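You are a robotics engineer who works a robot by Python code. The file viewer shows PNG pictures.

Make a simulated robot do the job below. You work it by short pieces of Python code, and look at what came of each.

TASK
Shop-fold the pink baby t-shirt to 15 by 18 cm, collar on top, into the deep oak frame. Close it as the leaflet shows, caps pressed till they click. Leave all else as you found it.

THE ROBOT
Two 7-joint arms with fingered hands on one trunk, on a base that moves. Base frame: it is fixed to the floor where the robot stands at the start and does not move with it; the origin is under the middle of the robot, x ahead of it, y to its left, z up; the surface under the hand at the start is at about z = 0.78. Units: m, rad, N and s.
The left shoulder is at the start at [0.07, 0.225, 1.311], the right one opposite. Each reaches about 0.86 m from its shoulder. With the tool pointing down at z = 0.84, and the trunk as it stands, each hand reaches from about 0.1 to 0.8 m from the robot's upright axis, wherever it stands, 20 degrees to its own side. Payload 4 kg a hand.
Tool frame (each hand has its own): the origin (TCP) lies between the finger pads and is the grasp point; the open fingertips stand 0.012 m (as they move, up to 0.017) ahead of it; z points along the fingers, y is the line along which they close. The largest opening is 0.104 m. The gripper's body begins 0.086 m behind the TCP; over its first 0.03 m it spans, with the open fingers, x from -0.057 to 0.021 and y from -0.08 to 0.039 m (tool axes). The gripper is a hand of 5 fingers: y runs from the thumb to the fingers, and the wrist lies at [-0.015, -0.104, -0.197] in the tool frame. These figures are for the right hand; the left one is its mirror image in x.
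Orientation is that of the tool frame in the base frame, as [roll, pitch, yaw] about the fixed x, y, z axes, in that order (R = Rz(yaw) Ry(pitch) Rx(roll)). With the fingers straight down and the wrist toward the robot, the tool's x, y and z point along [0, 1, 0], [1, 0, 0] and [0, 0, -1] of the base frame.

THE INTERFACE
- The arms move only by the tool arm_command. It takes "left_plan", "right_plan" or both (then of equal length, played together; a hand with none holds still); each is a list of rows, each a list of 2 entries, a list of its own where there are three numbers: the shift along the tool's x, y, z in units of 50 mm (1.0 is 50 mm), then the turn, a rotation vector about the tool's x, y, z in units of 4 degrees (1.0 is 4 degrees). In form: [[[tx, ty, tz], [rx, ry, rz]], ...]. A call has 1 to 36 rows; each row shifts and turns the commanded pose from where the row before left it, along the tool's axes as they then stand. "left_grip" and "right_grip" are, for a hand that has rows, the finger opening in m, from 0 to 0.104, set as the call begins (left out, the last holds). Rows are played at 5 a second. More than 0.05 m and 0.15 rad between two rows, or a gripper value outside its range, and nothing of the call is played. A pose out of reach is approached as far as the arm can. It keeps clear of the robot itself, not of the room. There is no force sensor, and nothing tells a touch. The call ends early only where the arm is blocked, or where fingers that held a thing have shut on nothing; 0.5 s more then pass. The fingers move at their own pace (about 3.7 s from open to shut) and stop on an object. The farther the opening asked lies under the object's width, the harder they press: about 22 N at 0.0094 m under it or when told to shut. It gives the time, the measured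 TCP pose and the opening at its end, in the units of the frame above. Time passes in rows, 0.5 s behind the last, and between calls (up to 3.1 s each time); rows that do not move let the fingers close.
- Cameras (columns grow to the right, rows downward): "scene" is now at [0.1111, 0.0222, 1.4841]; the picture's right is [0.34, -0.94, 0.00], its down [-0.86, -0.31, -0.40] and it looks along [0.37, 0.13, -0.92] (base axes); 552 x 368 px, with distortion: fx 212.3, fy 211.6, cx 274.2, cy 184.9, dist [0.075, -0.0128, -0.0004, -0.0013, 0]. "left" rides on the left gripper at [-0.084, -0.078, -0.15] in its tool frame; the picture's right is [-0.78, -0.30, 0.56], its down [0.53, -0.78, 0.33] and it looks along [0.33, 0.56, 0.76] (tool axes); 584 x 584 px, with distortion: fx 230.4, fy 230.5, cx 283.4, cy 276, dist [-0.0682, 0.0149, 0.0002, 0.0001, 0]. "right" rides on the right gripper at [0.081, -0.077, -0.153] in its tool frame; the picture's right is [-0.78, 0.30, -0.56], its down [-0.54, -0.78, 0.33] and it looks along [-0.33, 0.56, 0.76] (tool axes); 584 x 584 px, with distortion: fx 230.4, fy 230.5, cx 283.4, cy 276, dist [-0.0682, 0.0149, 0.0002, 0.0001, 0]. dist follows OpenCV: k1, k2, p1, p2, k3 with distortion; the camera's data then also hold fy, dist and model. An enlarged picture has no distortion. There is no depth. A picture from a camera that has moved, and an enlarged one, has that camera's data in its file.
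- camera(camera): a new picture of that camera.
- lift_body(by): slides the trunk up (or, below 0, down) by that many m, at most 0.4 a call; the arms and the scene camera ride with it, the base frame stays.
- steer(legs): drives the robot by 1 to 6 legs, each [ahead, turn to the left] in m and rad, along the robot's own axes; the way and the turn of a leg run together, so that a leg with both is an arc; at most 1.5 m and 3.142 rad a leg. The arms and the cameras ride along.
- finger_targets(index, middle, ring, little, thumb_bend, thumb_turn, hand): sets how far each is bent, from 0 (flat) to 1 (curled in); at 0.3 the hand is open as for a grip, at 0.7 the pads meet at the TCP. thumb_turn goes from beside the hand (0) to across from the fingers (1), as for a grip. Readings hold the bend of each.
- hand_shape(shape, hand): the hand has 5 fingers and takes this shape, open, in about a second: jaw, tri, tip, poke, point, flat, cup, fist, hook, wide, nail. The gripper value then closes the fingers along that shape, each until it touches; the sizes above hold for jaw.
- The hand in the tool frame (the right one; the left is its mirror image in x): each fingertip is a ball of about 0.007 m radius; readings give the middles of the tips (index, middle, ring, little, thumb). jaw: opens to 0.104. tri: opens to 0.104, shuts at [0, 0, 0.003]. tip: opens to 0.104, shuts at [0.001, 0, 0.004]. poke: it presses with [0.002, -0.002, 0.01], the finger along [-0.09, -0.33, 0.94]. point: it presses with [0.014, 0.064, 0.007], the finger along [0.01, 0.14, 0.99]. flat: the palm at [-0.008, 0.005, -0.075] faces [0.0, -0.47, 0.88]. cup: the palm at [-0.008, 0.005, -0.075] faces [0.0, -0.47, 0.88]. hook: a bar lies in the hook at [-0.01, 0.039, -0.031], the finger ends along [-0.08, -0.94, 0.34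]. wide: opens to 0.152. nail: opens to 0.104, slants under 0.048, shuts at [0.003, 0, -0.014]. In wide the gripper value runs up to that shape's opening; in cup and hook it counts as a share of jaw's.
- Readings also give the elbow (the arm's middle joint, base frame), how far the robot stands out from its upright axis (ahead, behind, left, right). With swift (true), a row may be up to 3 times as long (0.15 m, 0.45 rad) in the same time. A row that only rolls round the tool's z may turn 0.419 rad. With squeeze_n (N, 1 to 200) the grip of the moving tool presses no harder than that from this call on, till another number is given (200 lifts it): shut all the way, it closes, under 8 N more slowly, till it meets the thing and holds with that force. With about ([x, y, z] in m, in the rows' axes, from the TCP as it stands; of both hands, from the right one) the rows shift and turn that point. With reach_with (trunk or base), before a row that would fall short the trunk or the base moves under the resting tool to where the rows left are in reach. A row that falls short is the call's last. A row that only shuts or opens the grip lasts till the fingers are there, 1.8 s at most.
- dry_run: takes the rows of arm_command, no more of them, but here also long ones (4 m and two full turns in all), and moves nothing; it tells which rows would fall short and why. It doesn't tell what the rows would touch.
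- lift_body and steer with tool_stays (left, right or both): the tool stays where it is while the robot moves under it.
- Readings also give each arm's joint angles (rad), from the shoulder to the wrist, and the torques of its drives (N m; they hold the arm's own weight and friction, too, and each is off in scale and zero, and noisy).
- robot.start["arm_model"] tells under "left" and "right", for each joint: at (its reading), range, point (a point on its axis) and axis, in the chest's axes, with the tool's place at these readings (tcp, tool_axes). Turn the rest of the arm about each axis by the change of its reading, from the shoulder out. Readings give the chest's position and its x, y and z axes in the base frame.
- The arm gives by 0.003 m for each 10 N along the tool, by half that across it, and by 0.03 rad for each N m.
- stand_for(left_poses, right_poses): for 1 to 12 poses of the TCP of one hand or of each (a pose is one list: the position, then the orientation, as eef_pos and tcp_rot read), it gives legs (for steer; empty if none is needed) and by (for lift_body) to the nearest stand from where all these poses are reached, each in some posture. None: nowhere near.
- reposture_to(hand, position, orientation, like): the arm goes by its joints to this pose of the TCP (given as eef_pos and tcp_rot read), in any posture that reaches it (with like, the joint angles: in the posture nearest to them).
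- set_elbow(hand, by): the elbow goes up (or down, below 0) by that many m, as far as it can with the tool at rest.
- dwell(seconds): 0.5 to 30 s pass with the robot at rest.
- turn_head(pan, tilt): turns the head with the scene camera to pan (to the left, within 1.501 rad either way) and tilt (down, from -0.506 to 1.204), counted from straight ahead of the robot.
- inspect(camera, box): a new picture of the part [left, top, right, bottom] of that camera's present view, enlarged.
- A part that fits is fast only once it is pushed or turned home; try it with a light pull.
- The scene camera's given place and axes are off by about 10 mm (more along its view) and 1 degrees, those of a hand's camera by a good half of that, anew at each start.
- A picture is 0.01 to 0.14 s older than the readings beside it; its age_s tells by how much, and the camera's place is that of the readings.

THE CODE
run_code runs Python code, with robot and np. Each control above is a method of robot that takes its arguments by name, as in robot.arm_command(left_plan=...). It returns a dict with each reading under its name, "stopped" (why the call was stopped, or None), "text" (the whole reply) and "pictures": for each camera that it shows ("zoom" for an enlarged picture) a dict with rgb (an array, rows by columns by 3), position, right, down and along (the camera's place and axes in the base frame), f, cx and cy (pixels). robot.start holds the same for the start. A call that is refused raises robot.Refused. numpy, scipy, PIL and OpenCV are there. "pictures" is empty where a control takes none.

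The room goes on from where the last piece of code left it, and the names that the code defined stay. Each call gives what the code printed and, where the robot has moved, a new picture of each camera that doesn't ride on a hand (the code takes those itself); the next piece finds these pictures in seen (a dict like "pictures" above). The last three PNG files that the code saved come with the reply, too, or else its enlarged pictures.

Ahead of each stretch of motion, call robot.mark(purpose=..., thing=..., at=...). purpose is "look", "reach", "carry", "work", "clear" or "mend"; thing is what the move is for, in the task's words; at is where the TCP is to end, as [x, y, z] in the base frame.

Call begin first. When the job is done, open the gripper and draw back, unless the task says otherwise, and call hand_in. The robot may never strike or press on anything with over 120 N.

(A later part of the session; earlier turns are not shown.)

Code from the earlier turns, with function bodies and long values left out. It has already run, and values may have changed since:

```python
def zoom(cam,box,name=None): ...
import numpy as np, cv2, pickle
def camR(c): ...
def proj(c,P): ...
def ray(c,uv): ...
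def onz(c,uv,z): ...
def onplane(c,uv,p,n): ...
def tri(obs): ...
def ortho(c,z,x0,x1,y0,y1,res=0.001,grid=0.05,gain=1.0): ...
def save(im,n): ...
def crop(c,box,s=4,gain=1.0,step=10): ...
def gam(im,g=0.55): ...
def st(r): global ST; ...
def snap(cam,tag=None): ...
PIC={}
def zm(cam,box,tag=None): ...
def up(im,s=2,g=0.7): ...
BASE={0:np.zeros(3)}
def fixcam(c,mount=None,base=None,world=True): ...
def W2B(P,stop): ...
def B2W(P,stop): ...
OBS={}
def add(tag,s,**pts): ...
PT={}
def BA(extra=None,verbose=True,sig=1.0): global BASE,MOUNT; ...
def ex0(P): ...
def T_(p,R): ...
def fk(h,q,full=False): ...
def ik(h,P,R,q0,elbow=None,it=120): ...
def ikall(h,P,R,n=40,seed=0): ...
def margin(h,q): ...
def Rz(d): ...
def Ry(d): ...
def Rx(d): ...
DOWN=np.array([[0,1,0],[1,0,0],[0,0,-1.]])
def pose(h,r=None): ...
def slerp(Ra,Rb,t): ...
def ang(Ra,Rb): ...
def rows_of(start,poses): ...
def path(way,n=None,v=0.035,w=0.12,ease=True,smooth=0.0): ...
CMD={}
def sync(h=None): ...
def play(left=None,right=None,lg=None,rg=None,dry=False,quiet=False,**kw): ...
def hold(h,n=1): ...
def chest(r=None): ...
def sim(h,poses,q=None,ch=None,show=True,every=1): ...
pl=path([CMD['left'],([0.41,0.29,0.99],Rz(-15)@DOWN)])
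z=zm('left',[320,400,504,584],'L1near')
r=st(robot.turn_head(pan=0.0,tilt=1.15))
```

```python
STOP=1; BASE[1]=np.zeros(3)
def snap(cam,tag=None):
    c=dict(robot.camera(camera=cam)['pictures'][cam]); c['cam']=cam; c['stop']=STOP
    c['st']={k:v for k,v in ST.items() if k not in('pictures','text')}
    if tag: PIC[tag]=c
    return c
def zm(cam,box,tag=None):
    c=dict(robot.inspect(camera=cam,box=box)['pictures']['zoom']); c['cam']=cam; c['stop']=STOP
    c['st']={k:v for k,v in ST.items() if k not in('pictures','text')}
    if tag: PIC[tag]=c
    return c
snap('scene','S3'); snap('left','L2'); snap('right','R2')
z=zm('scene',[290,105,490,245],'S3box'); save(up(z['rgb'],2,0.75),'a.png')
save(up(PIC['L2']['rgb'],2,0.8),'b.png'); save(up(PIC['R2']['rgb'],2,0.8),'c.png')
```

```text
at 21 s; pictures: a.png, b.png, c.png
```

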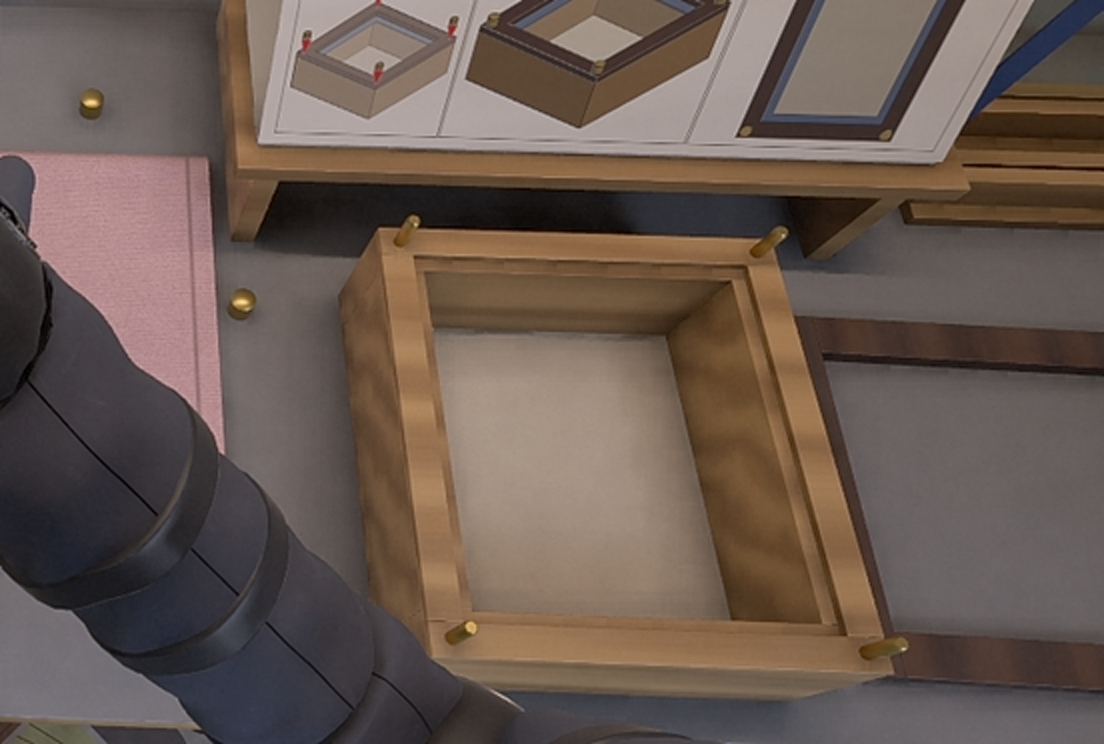

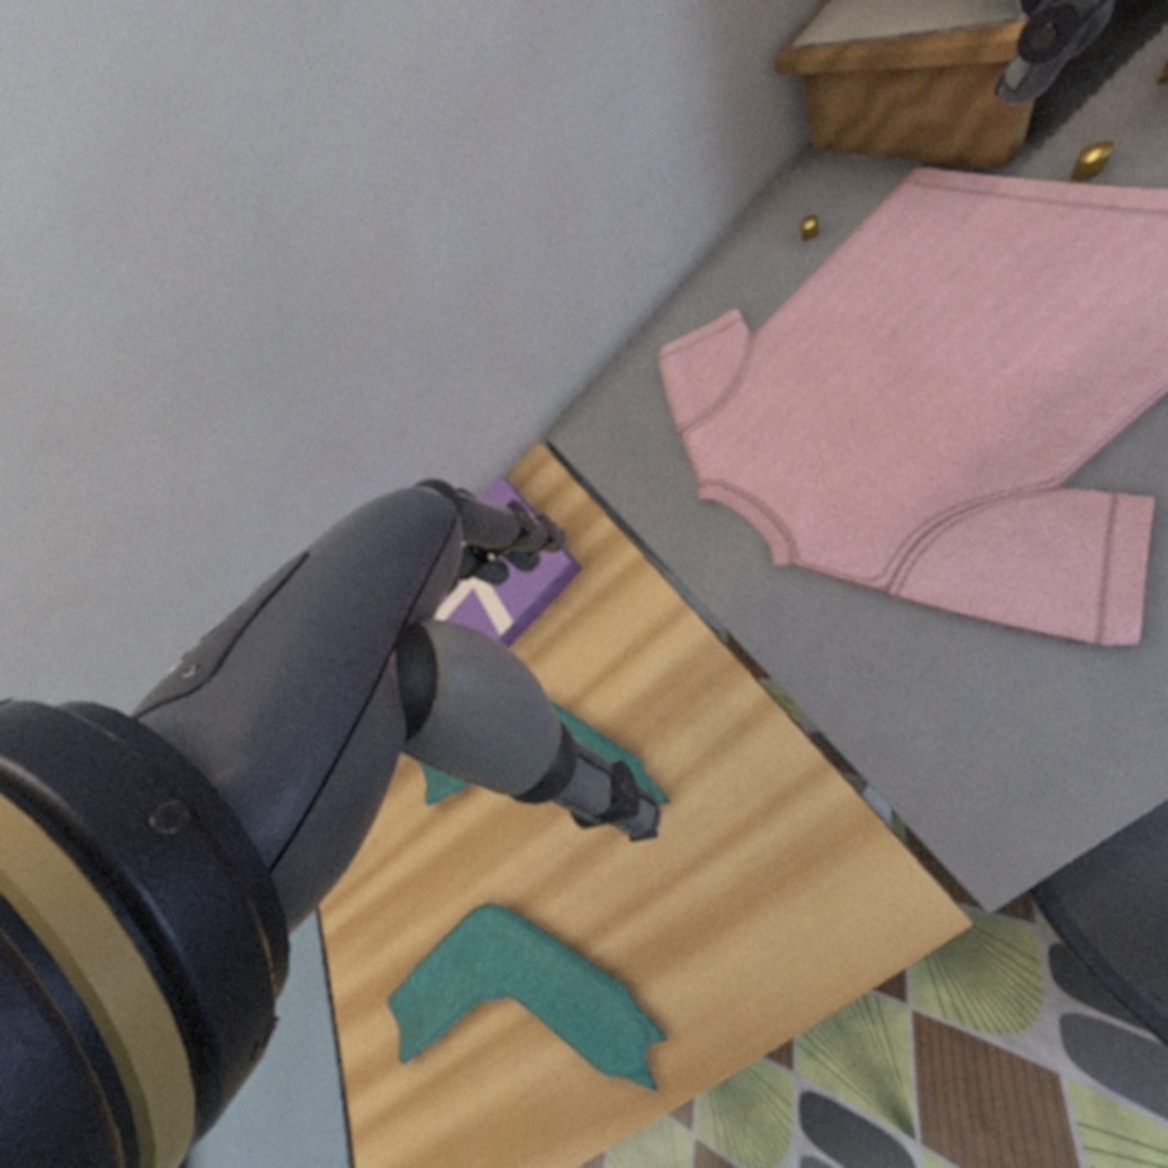

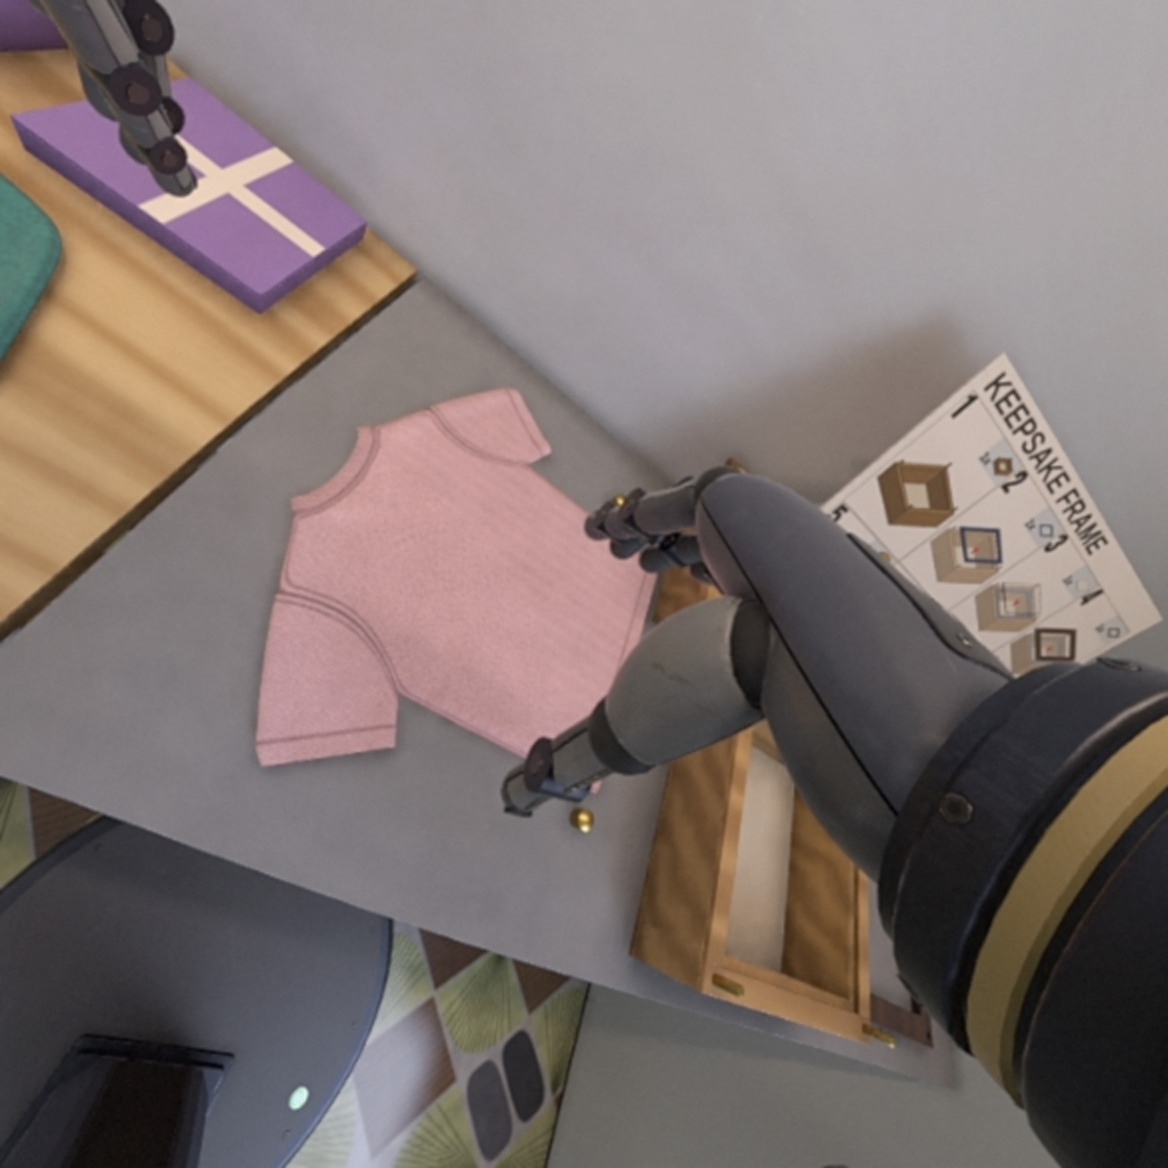

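```python
add('S3box',2,pinFL=(413,219),pinFR=(781,231),pinNL=(469,627),pinNR=(901,644),boxFL=(379,227),boxNR=(893,673),rebFR=(747,264),inFR=(731,279),floorFR=(667,334),rebNR=(848,638),rebFL=(413,254),capB=(242,300),capC=(91,99),leafBL=(257,143),leafBR=(940,165),gridB1=(440,136),gridB2=(686,143),hemF=(207,157),boxFLb=(339,297),footL=(231,240))
add('L2',2,slvFtip=(659,350),slvFlow=(738,310),armpitF=(750,333),collarF=(699,498),collarN=(777,565),slvNtip=(1139,644),slvNlow=(1155,497),hemF=(918,168),capC=(809,224),tableNL=(987,912))
add('R2',2,slvFtip=(517,389),slvFlow=(551,453),armpitF=(528,463),collarF=(359,429),collarN=(291,499),slvNtip=(261,767),slvNlow=(395,747),armpitN=(398,692),capA=(583,819),leafTL=(1003,353),leafTR=(1163,620),pinNL=(739,990),boxNLb=(631,954))
add('L1',2,leafTL=(46,443))
add('L0',1,leafTL=(165,155)); add('S2',1,leafTL=(428,123.5)); add('S0',1,leafTR=(368,20)); add('S1',1,leafTR=(126,144.5)); add('R0',1,leafTR=(438,80))
for k in [('R0box','boxFR'),('S2box','rebNR'),('S0shirt0','collarN')]: OBS.pop(k)
s=BA(ex0)
for k in sorted(PT): print(k,PT[k])
```

```text
scene [ 0.0017  0.0036  0.0191 -0.0125 -0.0085 -0.0066]
left [-0.0085 -0.0062  0.0044  0.0056  0.0045  0.0053]
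right [-0.0028 -0.0011 -0.001  -0.0037 -0.0027 -0.0028]
stop 1 [-0.0102 -0.0024 -0.0079]
L0 rms 0.56 []
L0box rms 0.69 []
L0shirt rms 0.73 []
L1 rms 1.23 [('armpitN', np.float64(2.4))]
L1far rms 0.72 []
L1near rms 0.68 []
L2 rms 0.63 []
R0 rms 0.40 []
R0box rms 0.73 []
R2 rms 0.67 []
S0 rms 0.57 []
S0box0 rms 0.73 []
S0rack0 rms 0.51 []
S0shirt0 rms 0.89 []
S1 rms 0.55 []
S1front rms 0.69 []
S1rack rms 0.60 []
S2 rms 0.41 []
S2box rms 0.84 []
S2shirt rms 0.71 []
S3box rms 0.69 []
armpitF [0.5629 0.6381 0.7808]
armpitN [0.2906 0.6177 0.7797]
boxFL [0.4724 0.3387 0.8601]
boxFR [0.481  0.0968 0.8599]
boxNR [0.2208 0.077  0.8599]
capA [0.2804 0.4206 0.7892]
capB [0.4524 0.4078 0.789 ]
capC [0.6104 0.5207 0.7887]
collarF [0.4606 0.7824 0.7804]
collarN [0.3689 0.7762 0.7803]
floorFL [0.445  0.309  0.7862]
floorFR [0.4579 0.1235 0.7865]
floorNL [0.2333 0.2934 0.7878]
glassTL [ 0.6546 -0.0223  0.9903]
glassTR [ 0.6729 -0.2486  0.9903]
gridB1 [0.524  0.3096 0.8897]
gridB2 [0.5353 0.1585 0.888 ]
hemF [0.5719 0.4335 0.7827]
hemN [0.3071 0.4137 0.7815]
holeFL [0.4705 0.0416 0.7872]
holeFR [ 0.4838 -0.2062  0.7862]
holeNL [0.2511 0.0314 0.7872]
holeNR [ 0.2627 -0.2166  0.7872]
inFL [0.446  0.31   0.8554]
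inFR [0.4611 0.1211 0.8532]
inNL [0.2327 0.2947 0.8563]
leafBL [0.5134 0.4196 0.8796]
leafBR [ 0.5418 -0.0002  0.8821]
leafTL [0.6623 0.4282 1.1439]
leafTR [0.6908 0.0094 1.1447]
ledgeL [0.4969 0.4313 0.8727]
matBR [ 0.6015 -0.2491  0.7999]
matTL [ 0.5994 -0.0269  0.9879]
matTR [ 0.6156 -0.2535  0.9879]
pinFL [0.462  0.3269 0.8857]
pinFR [0.4785 0.1077 0.8846]
pinNL [0.2135 0.3083 0.8846]
pinNR [0.2292 0.0897 0.8844]
rebFL [0.4535 0.318  0.8606]
rebFR [0.4684 0.1145 0.8601]
rebNL [0.2242 0.302  0.8613]
rebNR [0.2384 0.0975 0.8599]
slvFlow [0.5985 0.624  0.7818]
slvFtip [0.6406 0.7013 0.7808]
slvNlow [0.2554 0.5992 0.7813]
slvNtip [0.2047 0.6687 0.7804]
at 21 s; pictures: none, as the robot has not moved
```

```python
TH=4.28
def W2T(P): return np.asarray(P,float)@Rz(TH)
def T2W(P): return np.asarray(P,float)@Rz(TH).T
def T2B(P): return W2B(T2W(P),STOP)
def B2T(P): return W2T(B2W(P,STOP))
def RT2B(R): return Rz(TH-np.degrees(BASE[STOP][2]))@R
def RB2T(R): return Rz(TH-np.degrees(BASE[STOP][2])).T@R
def TP(P,R): return (T2B(P),RT2B(R))
def inT(h,cmd=True):
    p,R=CMD[h] if cmd else pose(h); return B2T(p),RB2T(R)
def tcam(c):
    c=fixcam(PIC[c] if isinstance(c,str) else c); d=dict(c)
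    for k in('position','right','down','along'): d[k]=W2T(c[k])
    return d
for k in ['hemN','hemF','armpitN','armpitF','collarN','collarF','slvNtip','slvNlow','slvFtip','slvFlow','capA','capB','capC','ledgeL','leafBL','leafTL','boxFL','boxNR','inFL','inFR','inNL']: print(k,W2T(PT[k]))
RL=Rz(-10)@DOWN; RR=Rz(18)@DOWN
gl=np.array([0.294,0.643,0.0]); gr=np.array([0.361,0.432,0.0])
pl=path([CMD['left'],TP(gl+[0,0.02,0.90],RL),TP(gl+[0,0,0.845],RL)],n=14,smooth=0.03)
pr=path([CMD['right'],TP(gr+[0,0,0.95],RR),TP(gr+[0,0,0.845],RR)],n=14,smooth=0.03)
sim('left',pl,every=4); sim('right',pr,every=4)
play(left=pl,right=pr,dry=True)
```

```text
hemN [0.3371 0.3897 0.7815]
hemF [0.6026 0.3896 0.7827]
armpitN [0.3358 0.5943 0.7797]
armpitF [0.6089 0.5943 0.7808]
collarN [0.4258 0.7465 0.7803]
collarF [0.5177 0.7459 0.7804]
slvNtip [0.254  0.6516 0.7804]
slvNlow [0.2994 0.5785 0.7813]
slvFtip [0.6911 0.6515 0.7808]
slvFlow [0.6434 0.5776 0.7818]
capA [0.311  0.3985 0.7892]
capB [0.4816 0.3729 0.789 ]
capC [0.6476 0.4737 0.7887]
ledgeL [0.5277 0.393  0.8727]
leafBL [0.5433 0.3801 0.8796]
leafTL [0.6925 0.3776 1.1439]
boxFL [0.4963 0.3025 0.8601]
boxNR [0.2259 0.0603 0.8599]
inFL [0.4679 0.2759 0.8554]
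inFR [0.4688 0.0863 0.8532]
inNL [0.254  0.2765 0.8563]
0 e0.000 [-0.12  0.43  0.19  2.34  0.59 -1.57 -0.04] elb [-0.051  0.911  1.012] wr [0.208 0.897 1.184]
4 e0.000 [-0.25  0.29 -0.03  2.42  0.3  -1.48  0.04] elb [-0.088  0.86   1.   ] wr [0.182 0.82  1.148]
8 e0.000 [-0.39  0.14 -0.29  2.41 -0.06 -1.35  0.12] elb [-0.129  0.802  1.001] wr [0.155 0.738 1.109]
12 e0.000 [-0.46  0.08 -0.4   2.22 -0.22 -1.13  0.18] elb [-0.15   0.776  1.007] wr [0.147 0.694 1.048]
13 e0.000 [-0.46  0.07 -0.4   2.2  -0.23 -1.11  0.19] elb [-0.15   0.775  1.007] wr [0.147 0.692 1.042]
0 e0.000 [ 0.24 -0.04 -0.94  2.21 -0.37 -1.96  0.73] elb [0.118 0.365 0.994] wr [0.202 0.579 1.203]
4 e0.000 [ 0.14  0.24 -0.75  2.34 -0.1  -1.75  0.61] elb [0.098 0.266 0.993] wr [0.224 0.486 1.173]
8 e0.000 [ 0.01  0.5  -0.58  2.32  0.14 -1.43  0.5 ] elb [0.067 0.181 1.016] wr [0.243 0.411 1.128]
12 e0.000 [-0.08  0.5  -0.61  2.12  0.05 -1.16  0.51] elb [0.039 0.177 1.016] wr [0.244 0.409 1.048]
13 e0.000 [-0.09  0.5  -0.61  2.1   0.05 -1.14  0.51] elb [0.038 0.177 1.015] wr [0.244 0.409 1.042]
every row is in reach
left fingertips at the last pose, as now bent (base frame): [[0.307, 0.656, 0.842], [0.31, 0.673, 0.841], [0.312, 0.69, 0.845], [0.311, 0.705, 0.864], [0.191, 0.673, 0.843]]
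right fingertips at the last pose, as now bent (base frame): [[0.385, 0.49, 0.842], [0.393, 0.475, 0.841], [0.399, 0.459, 0.845], [0.403, 0.445, 0.864], [0.28, 0.44, 0.843]]
at 21 s; pictures: scene
```

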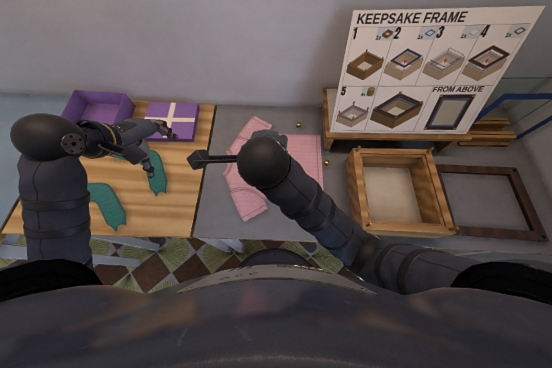

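```python
robot.mark(purpose='reach',thing='pink baby t-shirt, near sleeve and hem',at=list(T2B(gl+[0,0,0.79])))
r=play(left=pl,right=pr,lg=0.04,rg=0.032)
for h in('left','right'): print(r[h+'_fingertips'],r[h+'_joint torques'],r[h+'_elbow'])
snap('left','L3'); snap('right','R3'); snap('scene','S4')
save(up(PIC['L3']['rgb'],2,0.8),'b.png'); save(up(PIC['R3']['rgb'],2,0.8),'c.png')
```

```text
left at [0.2504 0.6673 0.8445] err [ 0.2632 -0.2365 -0.5   ] rot [-0.12 -0.08 -0.05] grip 0.0402
right at [0.3334 0.4628 0.8447] err [-0.9237  0.0135 -0.3   ] rot [ 0.03  0.23 -0.03] grip 0.0322
[[-0.0062, 0.0267, 0.0033], [0.0106, 0.0269, 0.003], [0.0272, 0.0273, -0.0005], [0.0414, 0.0303, -0.0113], [-0.0001, -0.028, 0.0029]] [1.03, -0.7, -0.01, 6.46, -0.18, 0.69, -0.09] [-0.129, 0.828, 1.004]
[[0.0054, 0.0231, 0.0038], [-0.0107, 0.0234, 0.0037], [-0.0271, 0.0239, -0.0003], [-0.0413, 0.026, -0.0112], [-0.0008, -0.0243, 0.0029]] [4.24, 2.73, 2.62, 6.7, -0.33, 0.75, 0.04] [0.044, 0.172, 1.018]
at 24 s; pictures: scene, b.png, c.png
```

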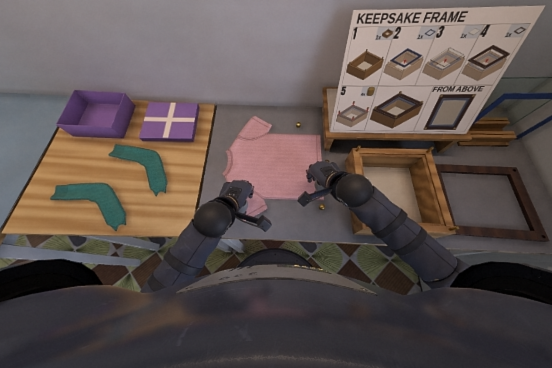

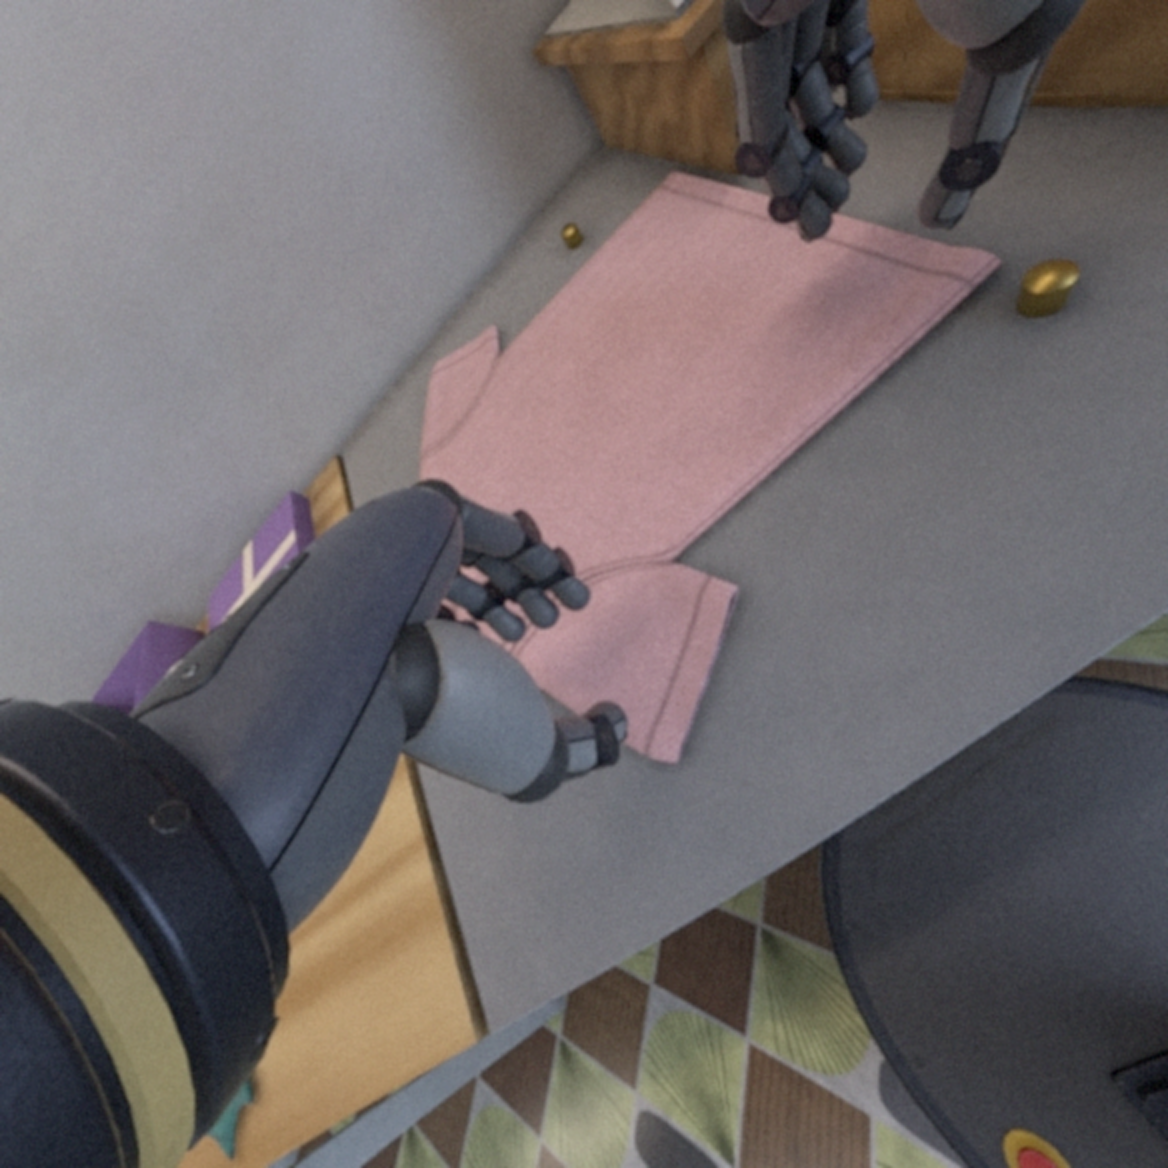

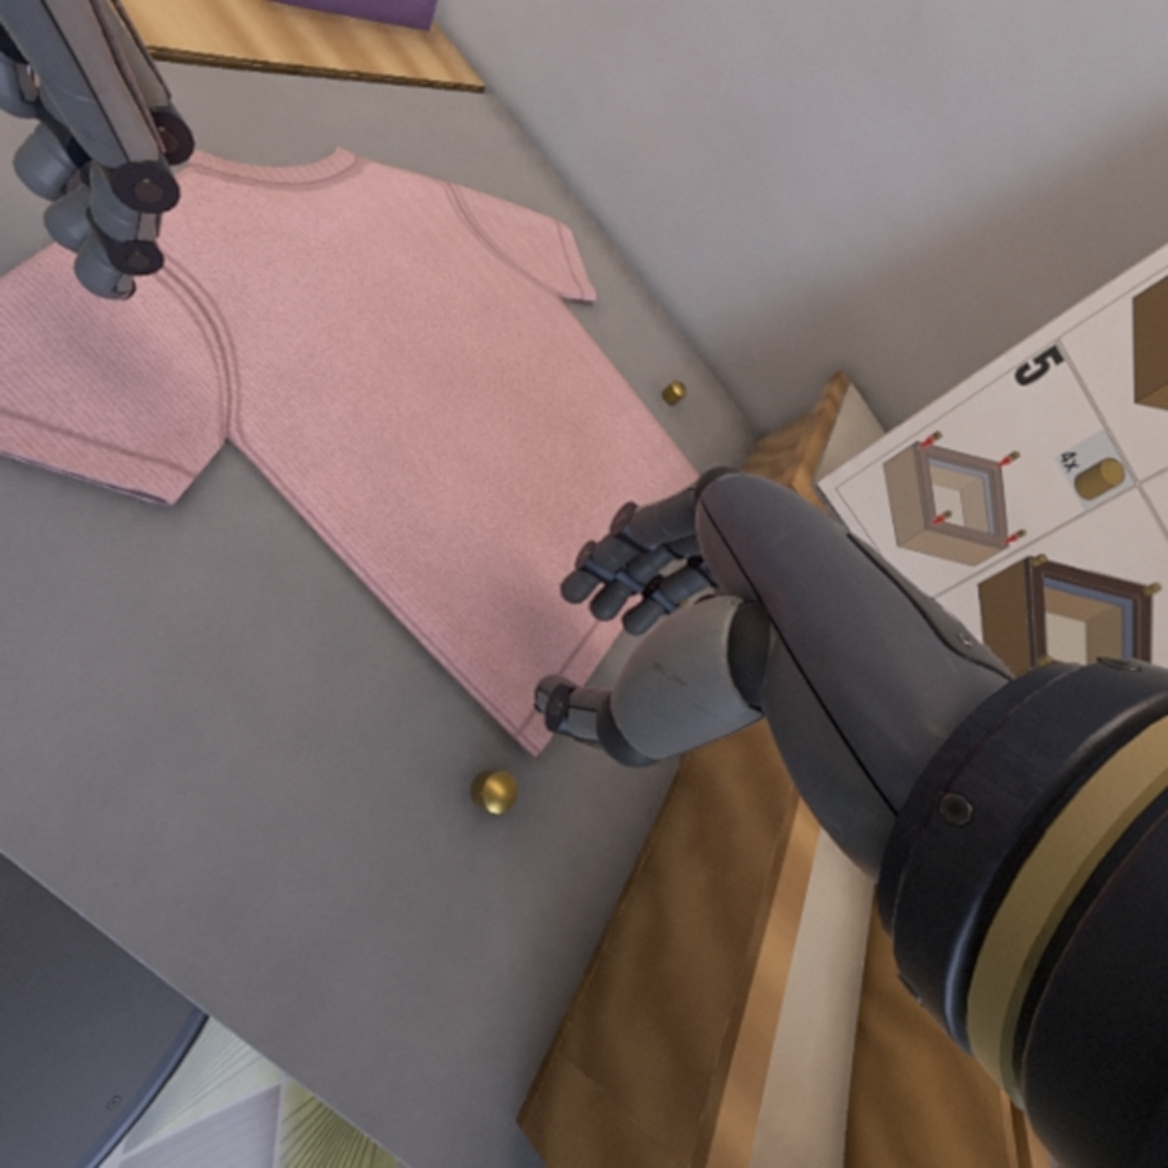

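```python
add('L3',2,hemN=(1002,261),hemF=(676,171),slvFlow=(496,324),armpitF=(501,351),armpitN=(677,561),slvNlow=(738,587),slvNtip=(678,763),capA=(1052,277),capC=(570,231))
add('R3',2,hemN=(537,755),armpitN=(229,440),slvNlow=(173,504),collarF=(339,147),slvFtip=(571,229),slvFlow=(597,299),armpitF=(562,299),capA=(497,794),capC=(677,389),leafBL=(816,484),boxNLb=(517,1118))
s=BA(ex0)
for k in ['hemN','hemF','armpitN','armpitF','slvNtip','slvNlow','capA','capB','boxNLb','boxFL']: print(k,W2T(PT[k]))
def tips(h,r=None):
    r=r or ST; p,R=pose(h,r); return np.array(r[h+'_fingertips'])@R.T+p
def mark_tips(c,hs=('left','right'),s=2,g=0.8):
    im=up(c['rgb'],s,g).copy(); cf=fixcam(c,world=False)
    for h in hs:
        for P in tips(h,c['st']):
            uv=(proj(cf,P)+0.5)*s-0.5; rad=0.007*cf['f']/((P-cf['position'])@cf['along'])*s
            if np.abs(uv).max()<5000: cv2.circle(im,tuple(int(round(x)) for x in uv),int(round(abs(rad))),(0,255,0),1)
    return im
z=zm('left',[220,250,380,410],'L3t'); save(mark_tips(z),'a.png')
z=zm('right',[220,250,380,410],'R3t'); save(mark_tips(z),'b.png')
```

```text
scene [ 0.0022  0.0034  0.0191 -0.013  -0.0089 -0.0063]
left [-0.0087 -0.0068  0.0045  0.0045  0.0056  0.0054]
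right [-0.0021 -0.0017 -0.0007 -0.0055 -0.0043 -0.0034]
stop 1 [-0.0099 -0.0028 -0.008 ]
L0 rms 0.47 []
L0box rms 0.68 []
L0shirt rms 0.64 []
L1 rms 1.22 [('armpitN', np.float64(2.3))]
L1far rms 0.72 []
L1near rms 0.80 []
L2 rms 0.72 []
L3 rms 0.95 []
R0 rms 0.43 []
R0box rms 0.71 []
R2 rms 0.77 []
R3 rms 0.90 []
S0 rms 0.57 []
S0box0 rms 0.73 []
S0rack0 rms 0.49 []
S0shirt0 rms 1.05 [('armpitF', np.float64(1.9))]
S1 rms 0.69 []
S1front rms 0.67 []
S1rack rms 0.61 []
S2 rms 0.41 []
S2box rms 0.85 []
S2shirt rms 0.67 []
S3box rms 0.77 []
hemN [0.337  0.3891 0.7823]
hemF [0.6037 0.3873 0.7807]
armpitN [0.3352 0.5937 0.78  ]
armpitF [0.6083 0.5927 0.7814]
slvNtip [0.254 0.651 0.781]
slvNlow [0.2996 0.5782 0.7821]
capA [0.3107 0.3976 0.7904]
capB [0.4811 0.3723 0.7899]
boxNLb [0.2293 0.3152 0.7923]
boxFL [0.4961 0.3022 0.8605]
at 24 s; pictures: a.png, b.png
```

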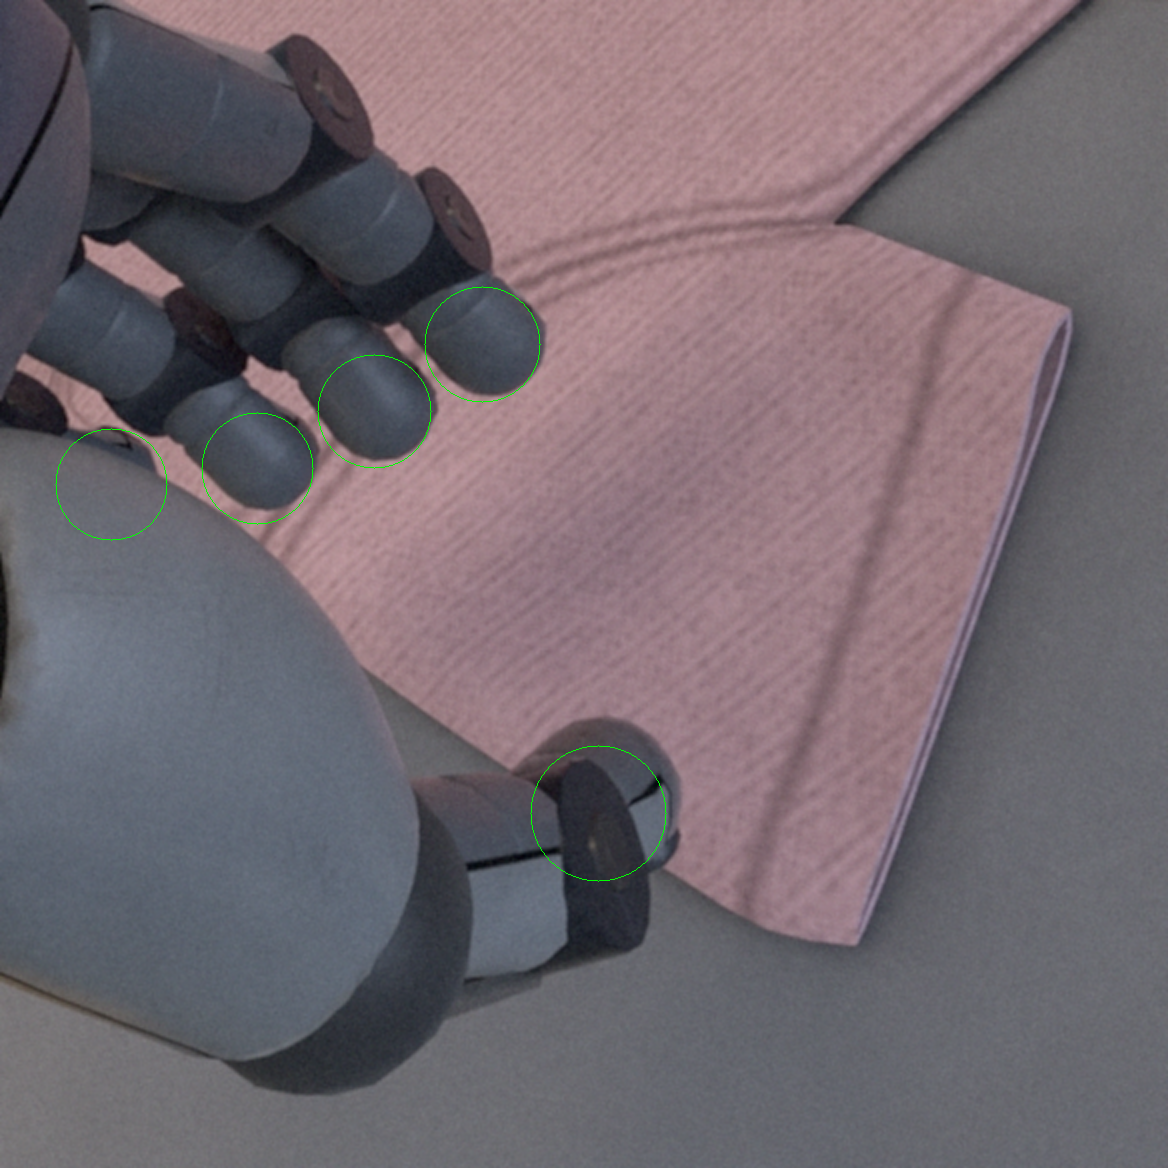

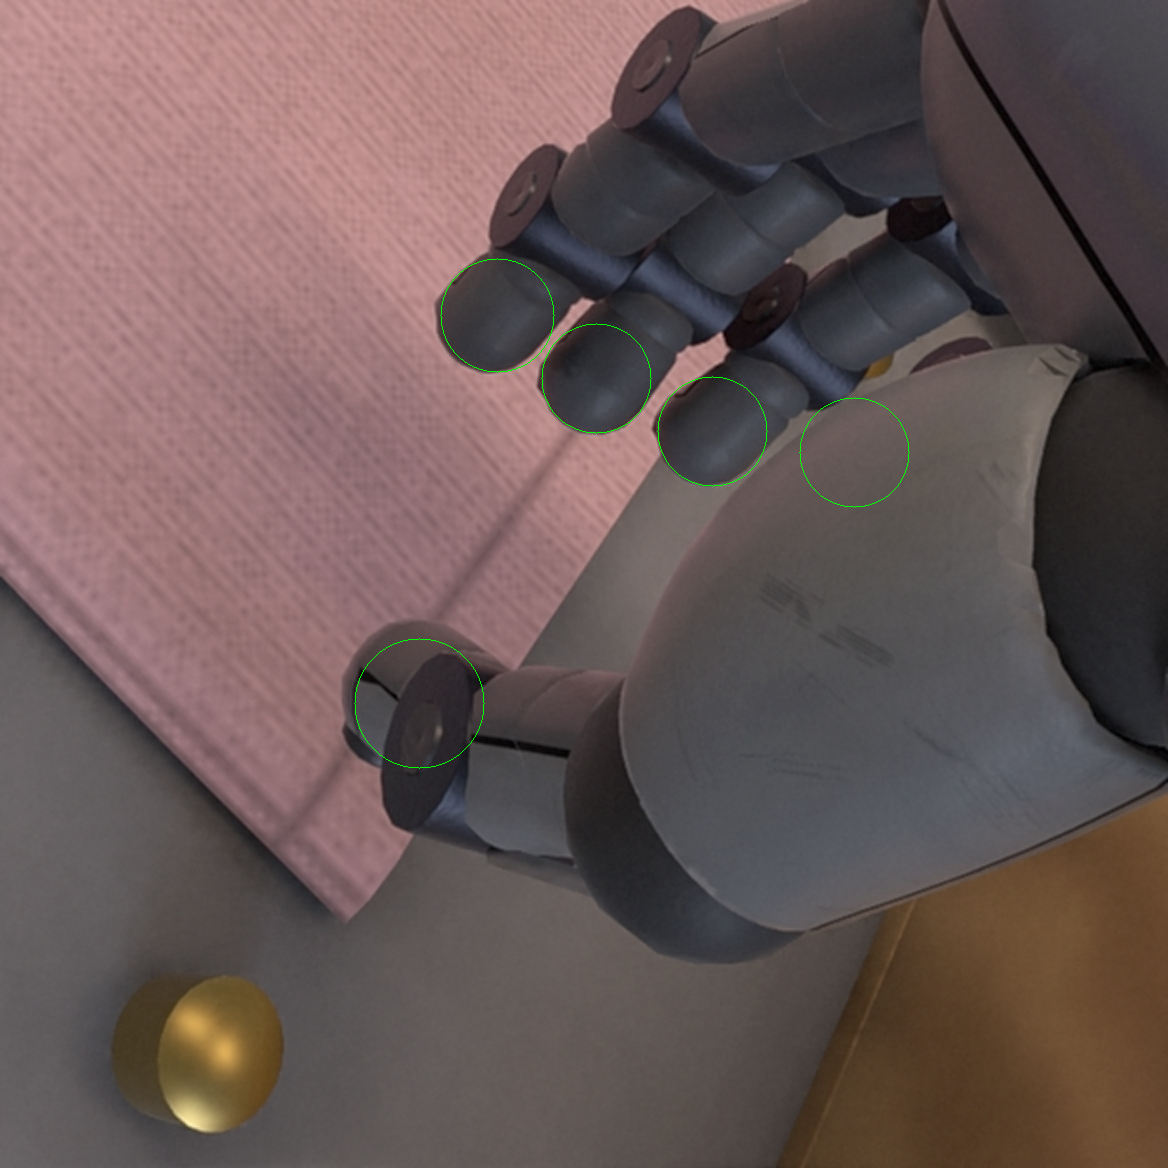

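```python
OBS.pop(('R2','boxNLb')); OBS.pop(('R3','boxNLb'))
def wrench(h,r,r0):
    q=np.array(r[h+'_joint angles']); p,R,pts,axs=fk(h,q,True); J=np.cross(axs,p-pts)
    dt=np.array(r[h+'_joint torques'])-np.array(r0[h+'_joint torques'])
    W=np.array([1,1,1,1,2,2,2.])
    F=np.linalg.lstsq(J*W[:,None],-dt*W,rcond=None)[0]
    return RB2T(chest(r)[1])@F
def both(zl,zr=None,n=None,v=0.02,**kw):
    zr=zl if zr is None else zr
    return play(left=path([CMD['left'],TP(gl+[0,0,zl],RL)],n=n,v=v),right=path([CMD['right'],TP(gr+[0,0,zr],RR)],n=n,v=v),**kw)
r0=both(0.797,n=5)
for z_ in (0.792,0.789):
    r=both(z_,n=1)
    print(z_,wrench('left',r,r0),wrench('right',r,r0),r['left_fingertips'][0],r['left_fingertips'][4],r['right_fingertips'][0],r['right_fingertips'][4])
z=zm('left',[220,250,380,410]); save(mark_tips(z,s=1.5),'a.png')
z=zm('right',[220,250,380,410]); save(mark_tips(z,s=1.5),'b.png')
```

```text
left at [0.2501 0.6682 0.7967] err [ 0.3428  0.2633 -0.3   ] rot [-0.12 -0.08 -0.05] grip 0.0402
right at [0.3338 0.4627 0.7969] err [-0.1501 -0.4892 -0.1   ] rot [ 0.03  0.23 -0.04] grip 0.0322
left at [0.25   0.668  0.7933] err [0.2428 0.0633 1.3   ] rot [-0.13 -0.19 -0.05] grip 0.0402
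right at [0.3342 0.4628 0.7932] err [ 0.2499 -0.3892  1.2   ] rot [ 0.11  0.02 -0.04] grip 0.0324
0.792 [0.3068 0.0215 1.9377] [ 0.6978 -0.2035  3.087 ] [-0.0062, 0.0267, 0.0033] [-0.0001, -0.028, 0.0029] [0.0058, 0.0216, 0.0039] [-0.0008, -0.0243, 0.0029]
left at [0.2502 0.6678 0.7931] err [ 0.4428 -0.1367  4.1   ] rot [-0.15 -0.37  0.06] grip 0.038
right at [0.3346 0.463  0.7926] err [ 0.6499 -0.1892  3.6   ] rot [ 0.23 -0.25 -0.04] grip 0.033
0.789 [-0.9693  0.8836  8.7375] [ 0.5374 -0.9273  7.5264] [-0.0062, 0.0267, 0.0033] [-0.0001, -0.028, 0.0029] [0.0058, 0.0216, 0.0039] [-0.0008, -0.0243, 0.0029]
at 27 s; pictures: scene, a.png, b.png
```

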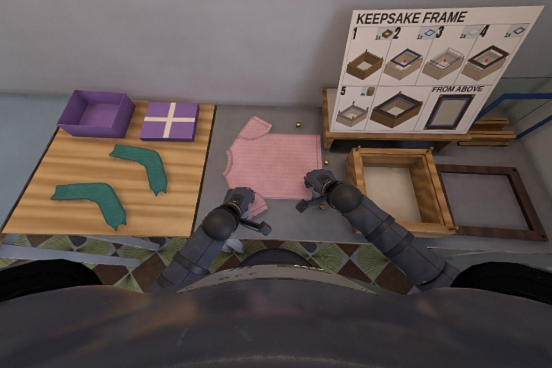

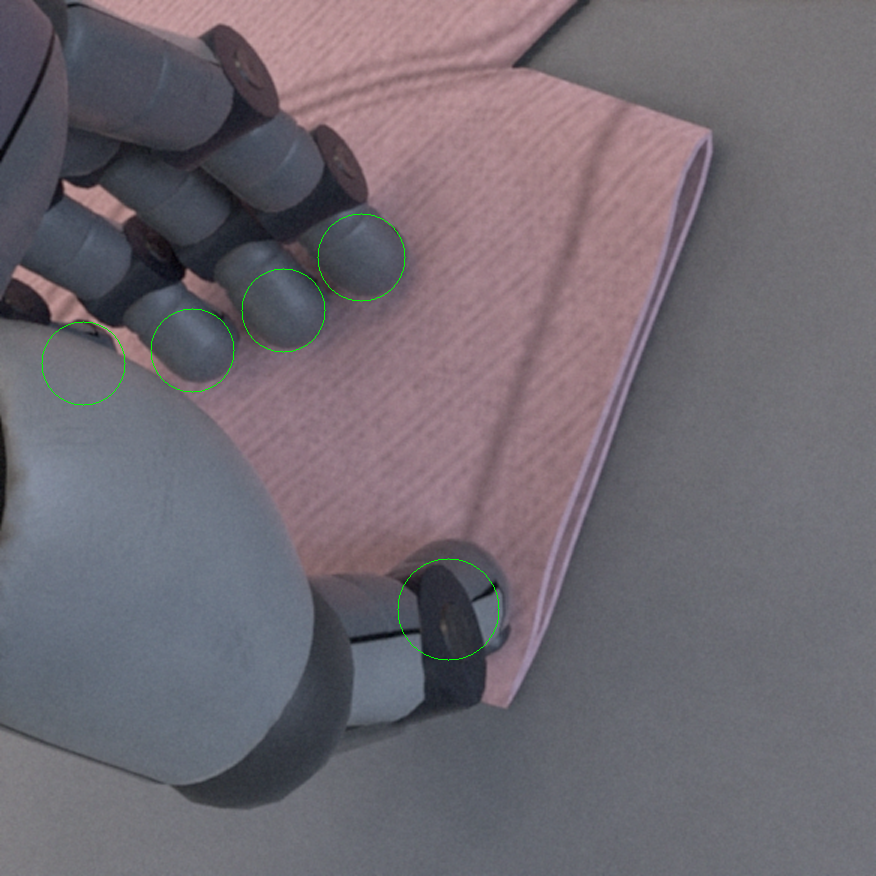

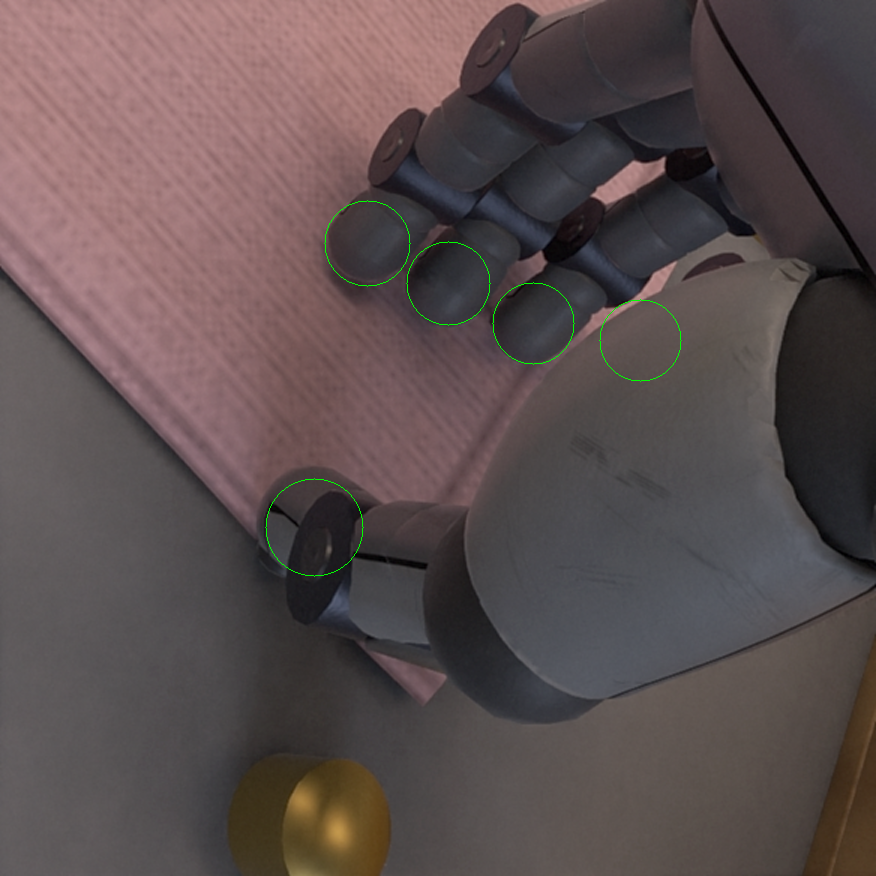

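```python
robot.mark(purpose='work',thing='pink baby t-shirt, pinch the near edge',at=list(T2B(gl+[0,0,0.791])))
r=both(0.791,n=1)
r=play(left=hold('left',8),right=hold('right',8),lg=0.0,rg=0.0)
print(r['left_fingertips'],r['right_fingertips'])
z=zm('left',[200,230,400,430]); save(up(z['rgb'],1.5,0.8),'a.png')
z=zm('right',[180,230,380,430]); save(up(z['rgb'],1.5,0.8),'b.png')
z=zm('scene',[200,105,350,235]); save(up(z['rgb'],2,0.8),'c.png')
```

```text
left at [0.2502 0.6677 0.7932] err [ 0.4428 -0.2367  2.2   ] rot [-0.13 -0.19  0.06] grip 0.0388
right at [0.3343 0.463  0.7931] err [ 0.3499 -0.1892  2.1   ] rot [ 0.08 -0.19 -0.04] grip 0.0318
left at [0.248  0.6677 0.7926] err [-1.7572 -0.2367  1.6   ] rot [-0.11  0.1  -0.05] grip 0.0
right at [0.3334 0.4642 0.7937] err [-0.5501  1.0108  2.7   ] rot [ 0.14 -0.04 -0.04] grip 0.0
[[-0.0056, -0.0015, 0.0033], [0.0109, -0.0008, 0.0031], [0.0277, -0.0005, 0.0007], [0.0419, 0.0017, -0.0117], [0.002, -0.0136, 0.0028]] [[0.0059, 0.0034, 0.0041], [-0.0125, 0.0031, 0.0048], [-0.029, -0.0008, 0.0005], [-0.0425, 0.0016, -0.012], [-0.0004, -0.011, 0.0044]]
at 31 s; pictures: scene, a.png, b.png, c.png
```

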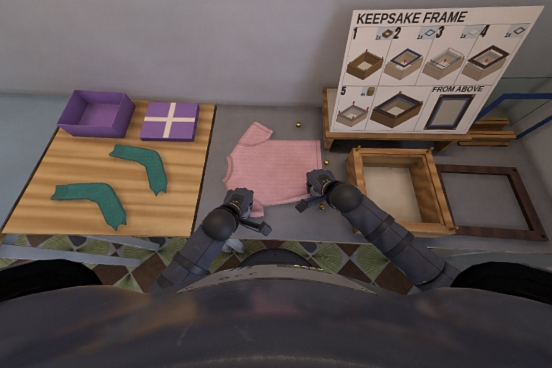

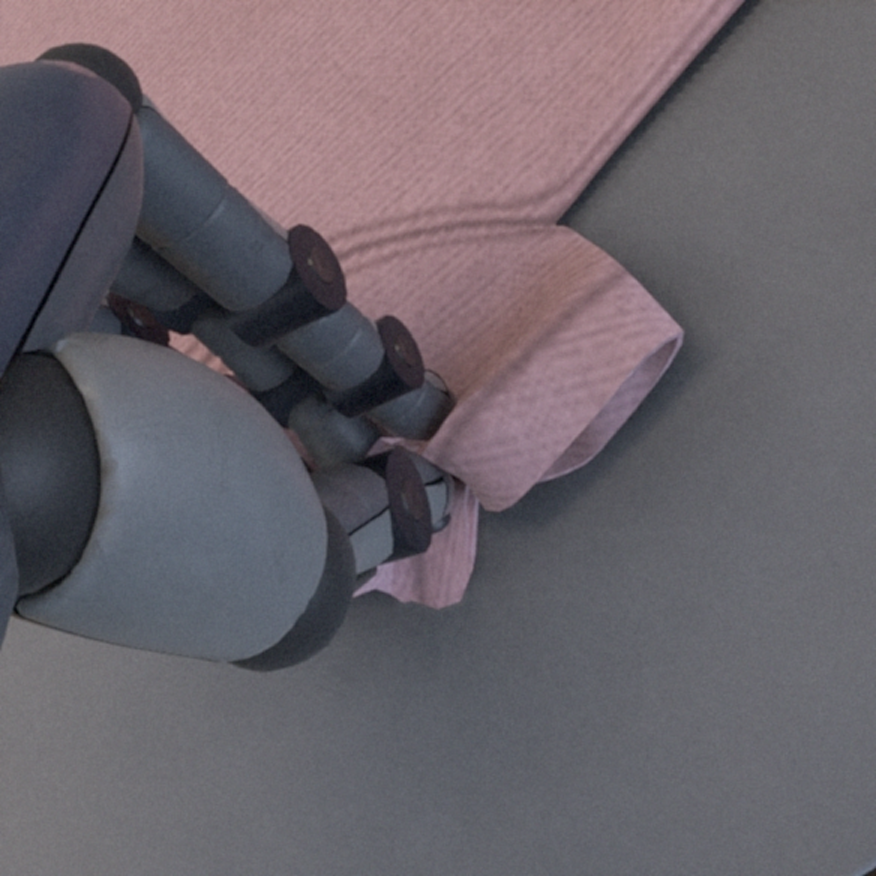

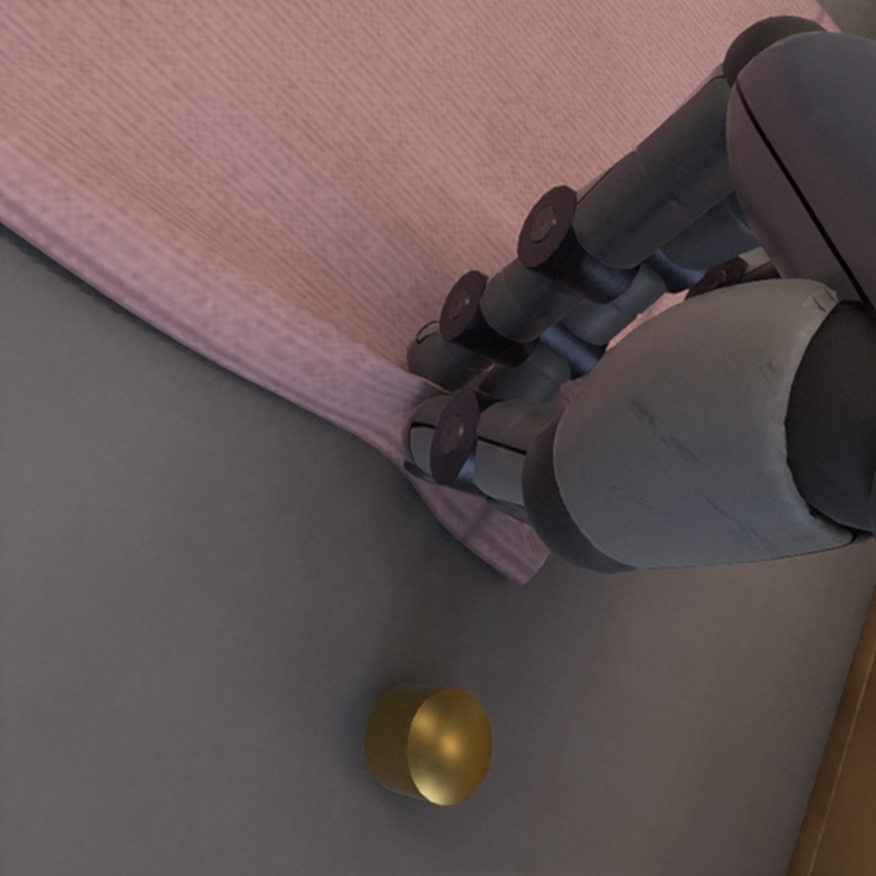

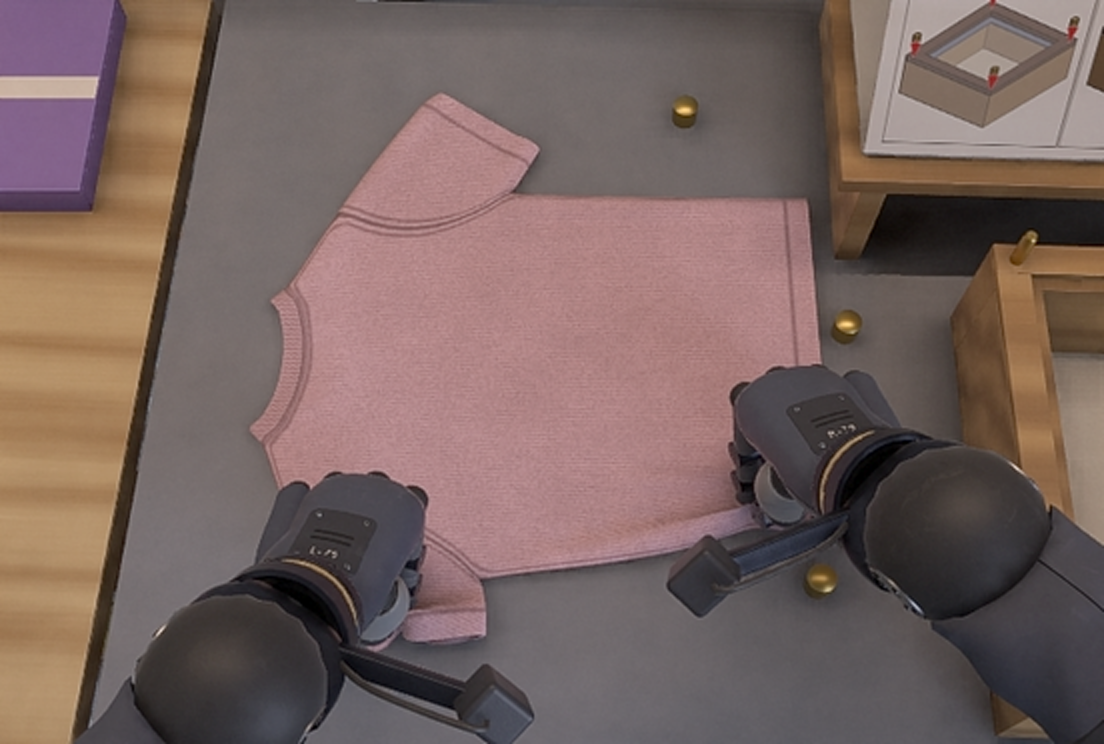

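```python
def shirtview(name='c.png',box=[195,105,355,245],z=0.783,ext=(0.18,0.72,0.30,0.85),res=0.0006):
    c=zm('scene',box); im=ortho(tcam(c),z,*ext,res=res); save(gam(im,0.85),name); return c
d=np.array([-0.03,0.04,0])
robot.mark(purpose='work',thing='pink baby t-shirt, draw it clear of the easel',at=list(T2B(gl+d+[0,0,0.802])))
pl=path([CMD['left'],TP(gl+[0,0,0.801],RL),TP(gl+d+[0,0,0.802],RL)],n=8,smooth=0.005)
pr=path([CMD['right'],TP(gr+[0,0,0.801],RR),TP(gr+d+[0,0,0.802],RR)],n=8,smooth=0.005)
r=play(left=pl,right=pr)
z=zm('left',[200,230,400,430]); save(up(z['rgb'],1.5,0.8),'a.png')
z=zm('right',[180,230,380,430]); save(up(z['rgb'],1.5,0.8),'b.png')
c=shirtview()
```

```text
left at [0.2166 0.7048 0.8021] err [ 0.0431 -0.5231  0.1   ] rot [-0.24 -0.07  0.06] grip 0.0
right at [0.3011 0.4998 0.8022] err [ 0.3501 -0.7756  0.2   ] rot [ 0.03  0.23 -0.04] grip 0.0
at 33 s; pictures: scene, a.png, b.png, c.png
```

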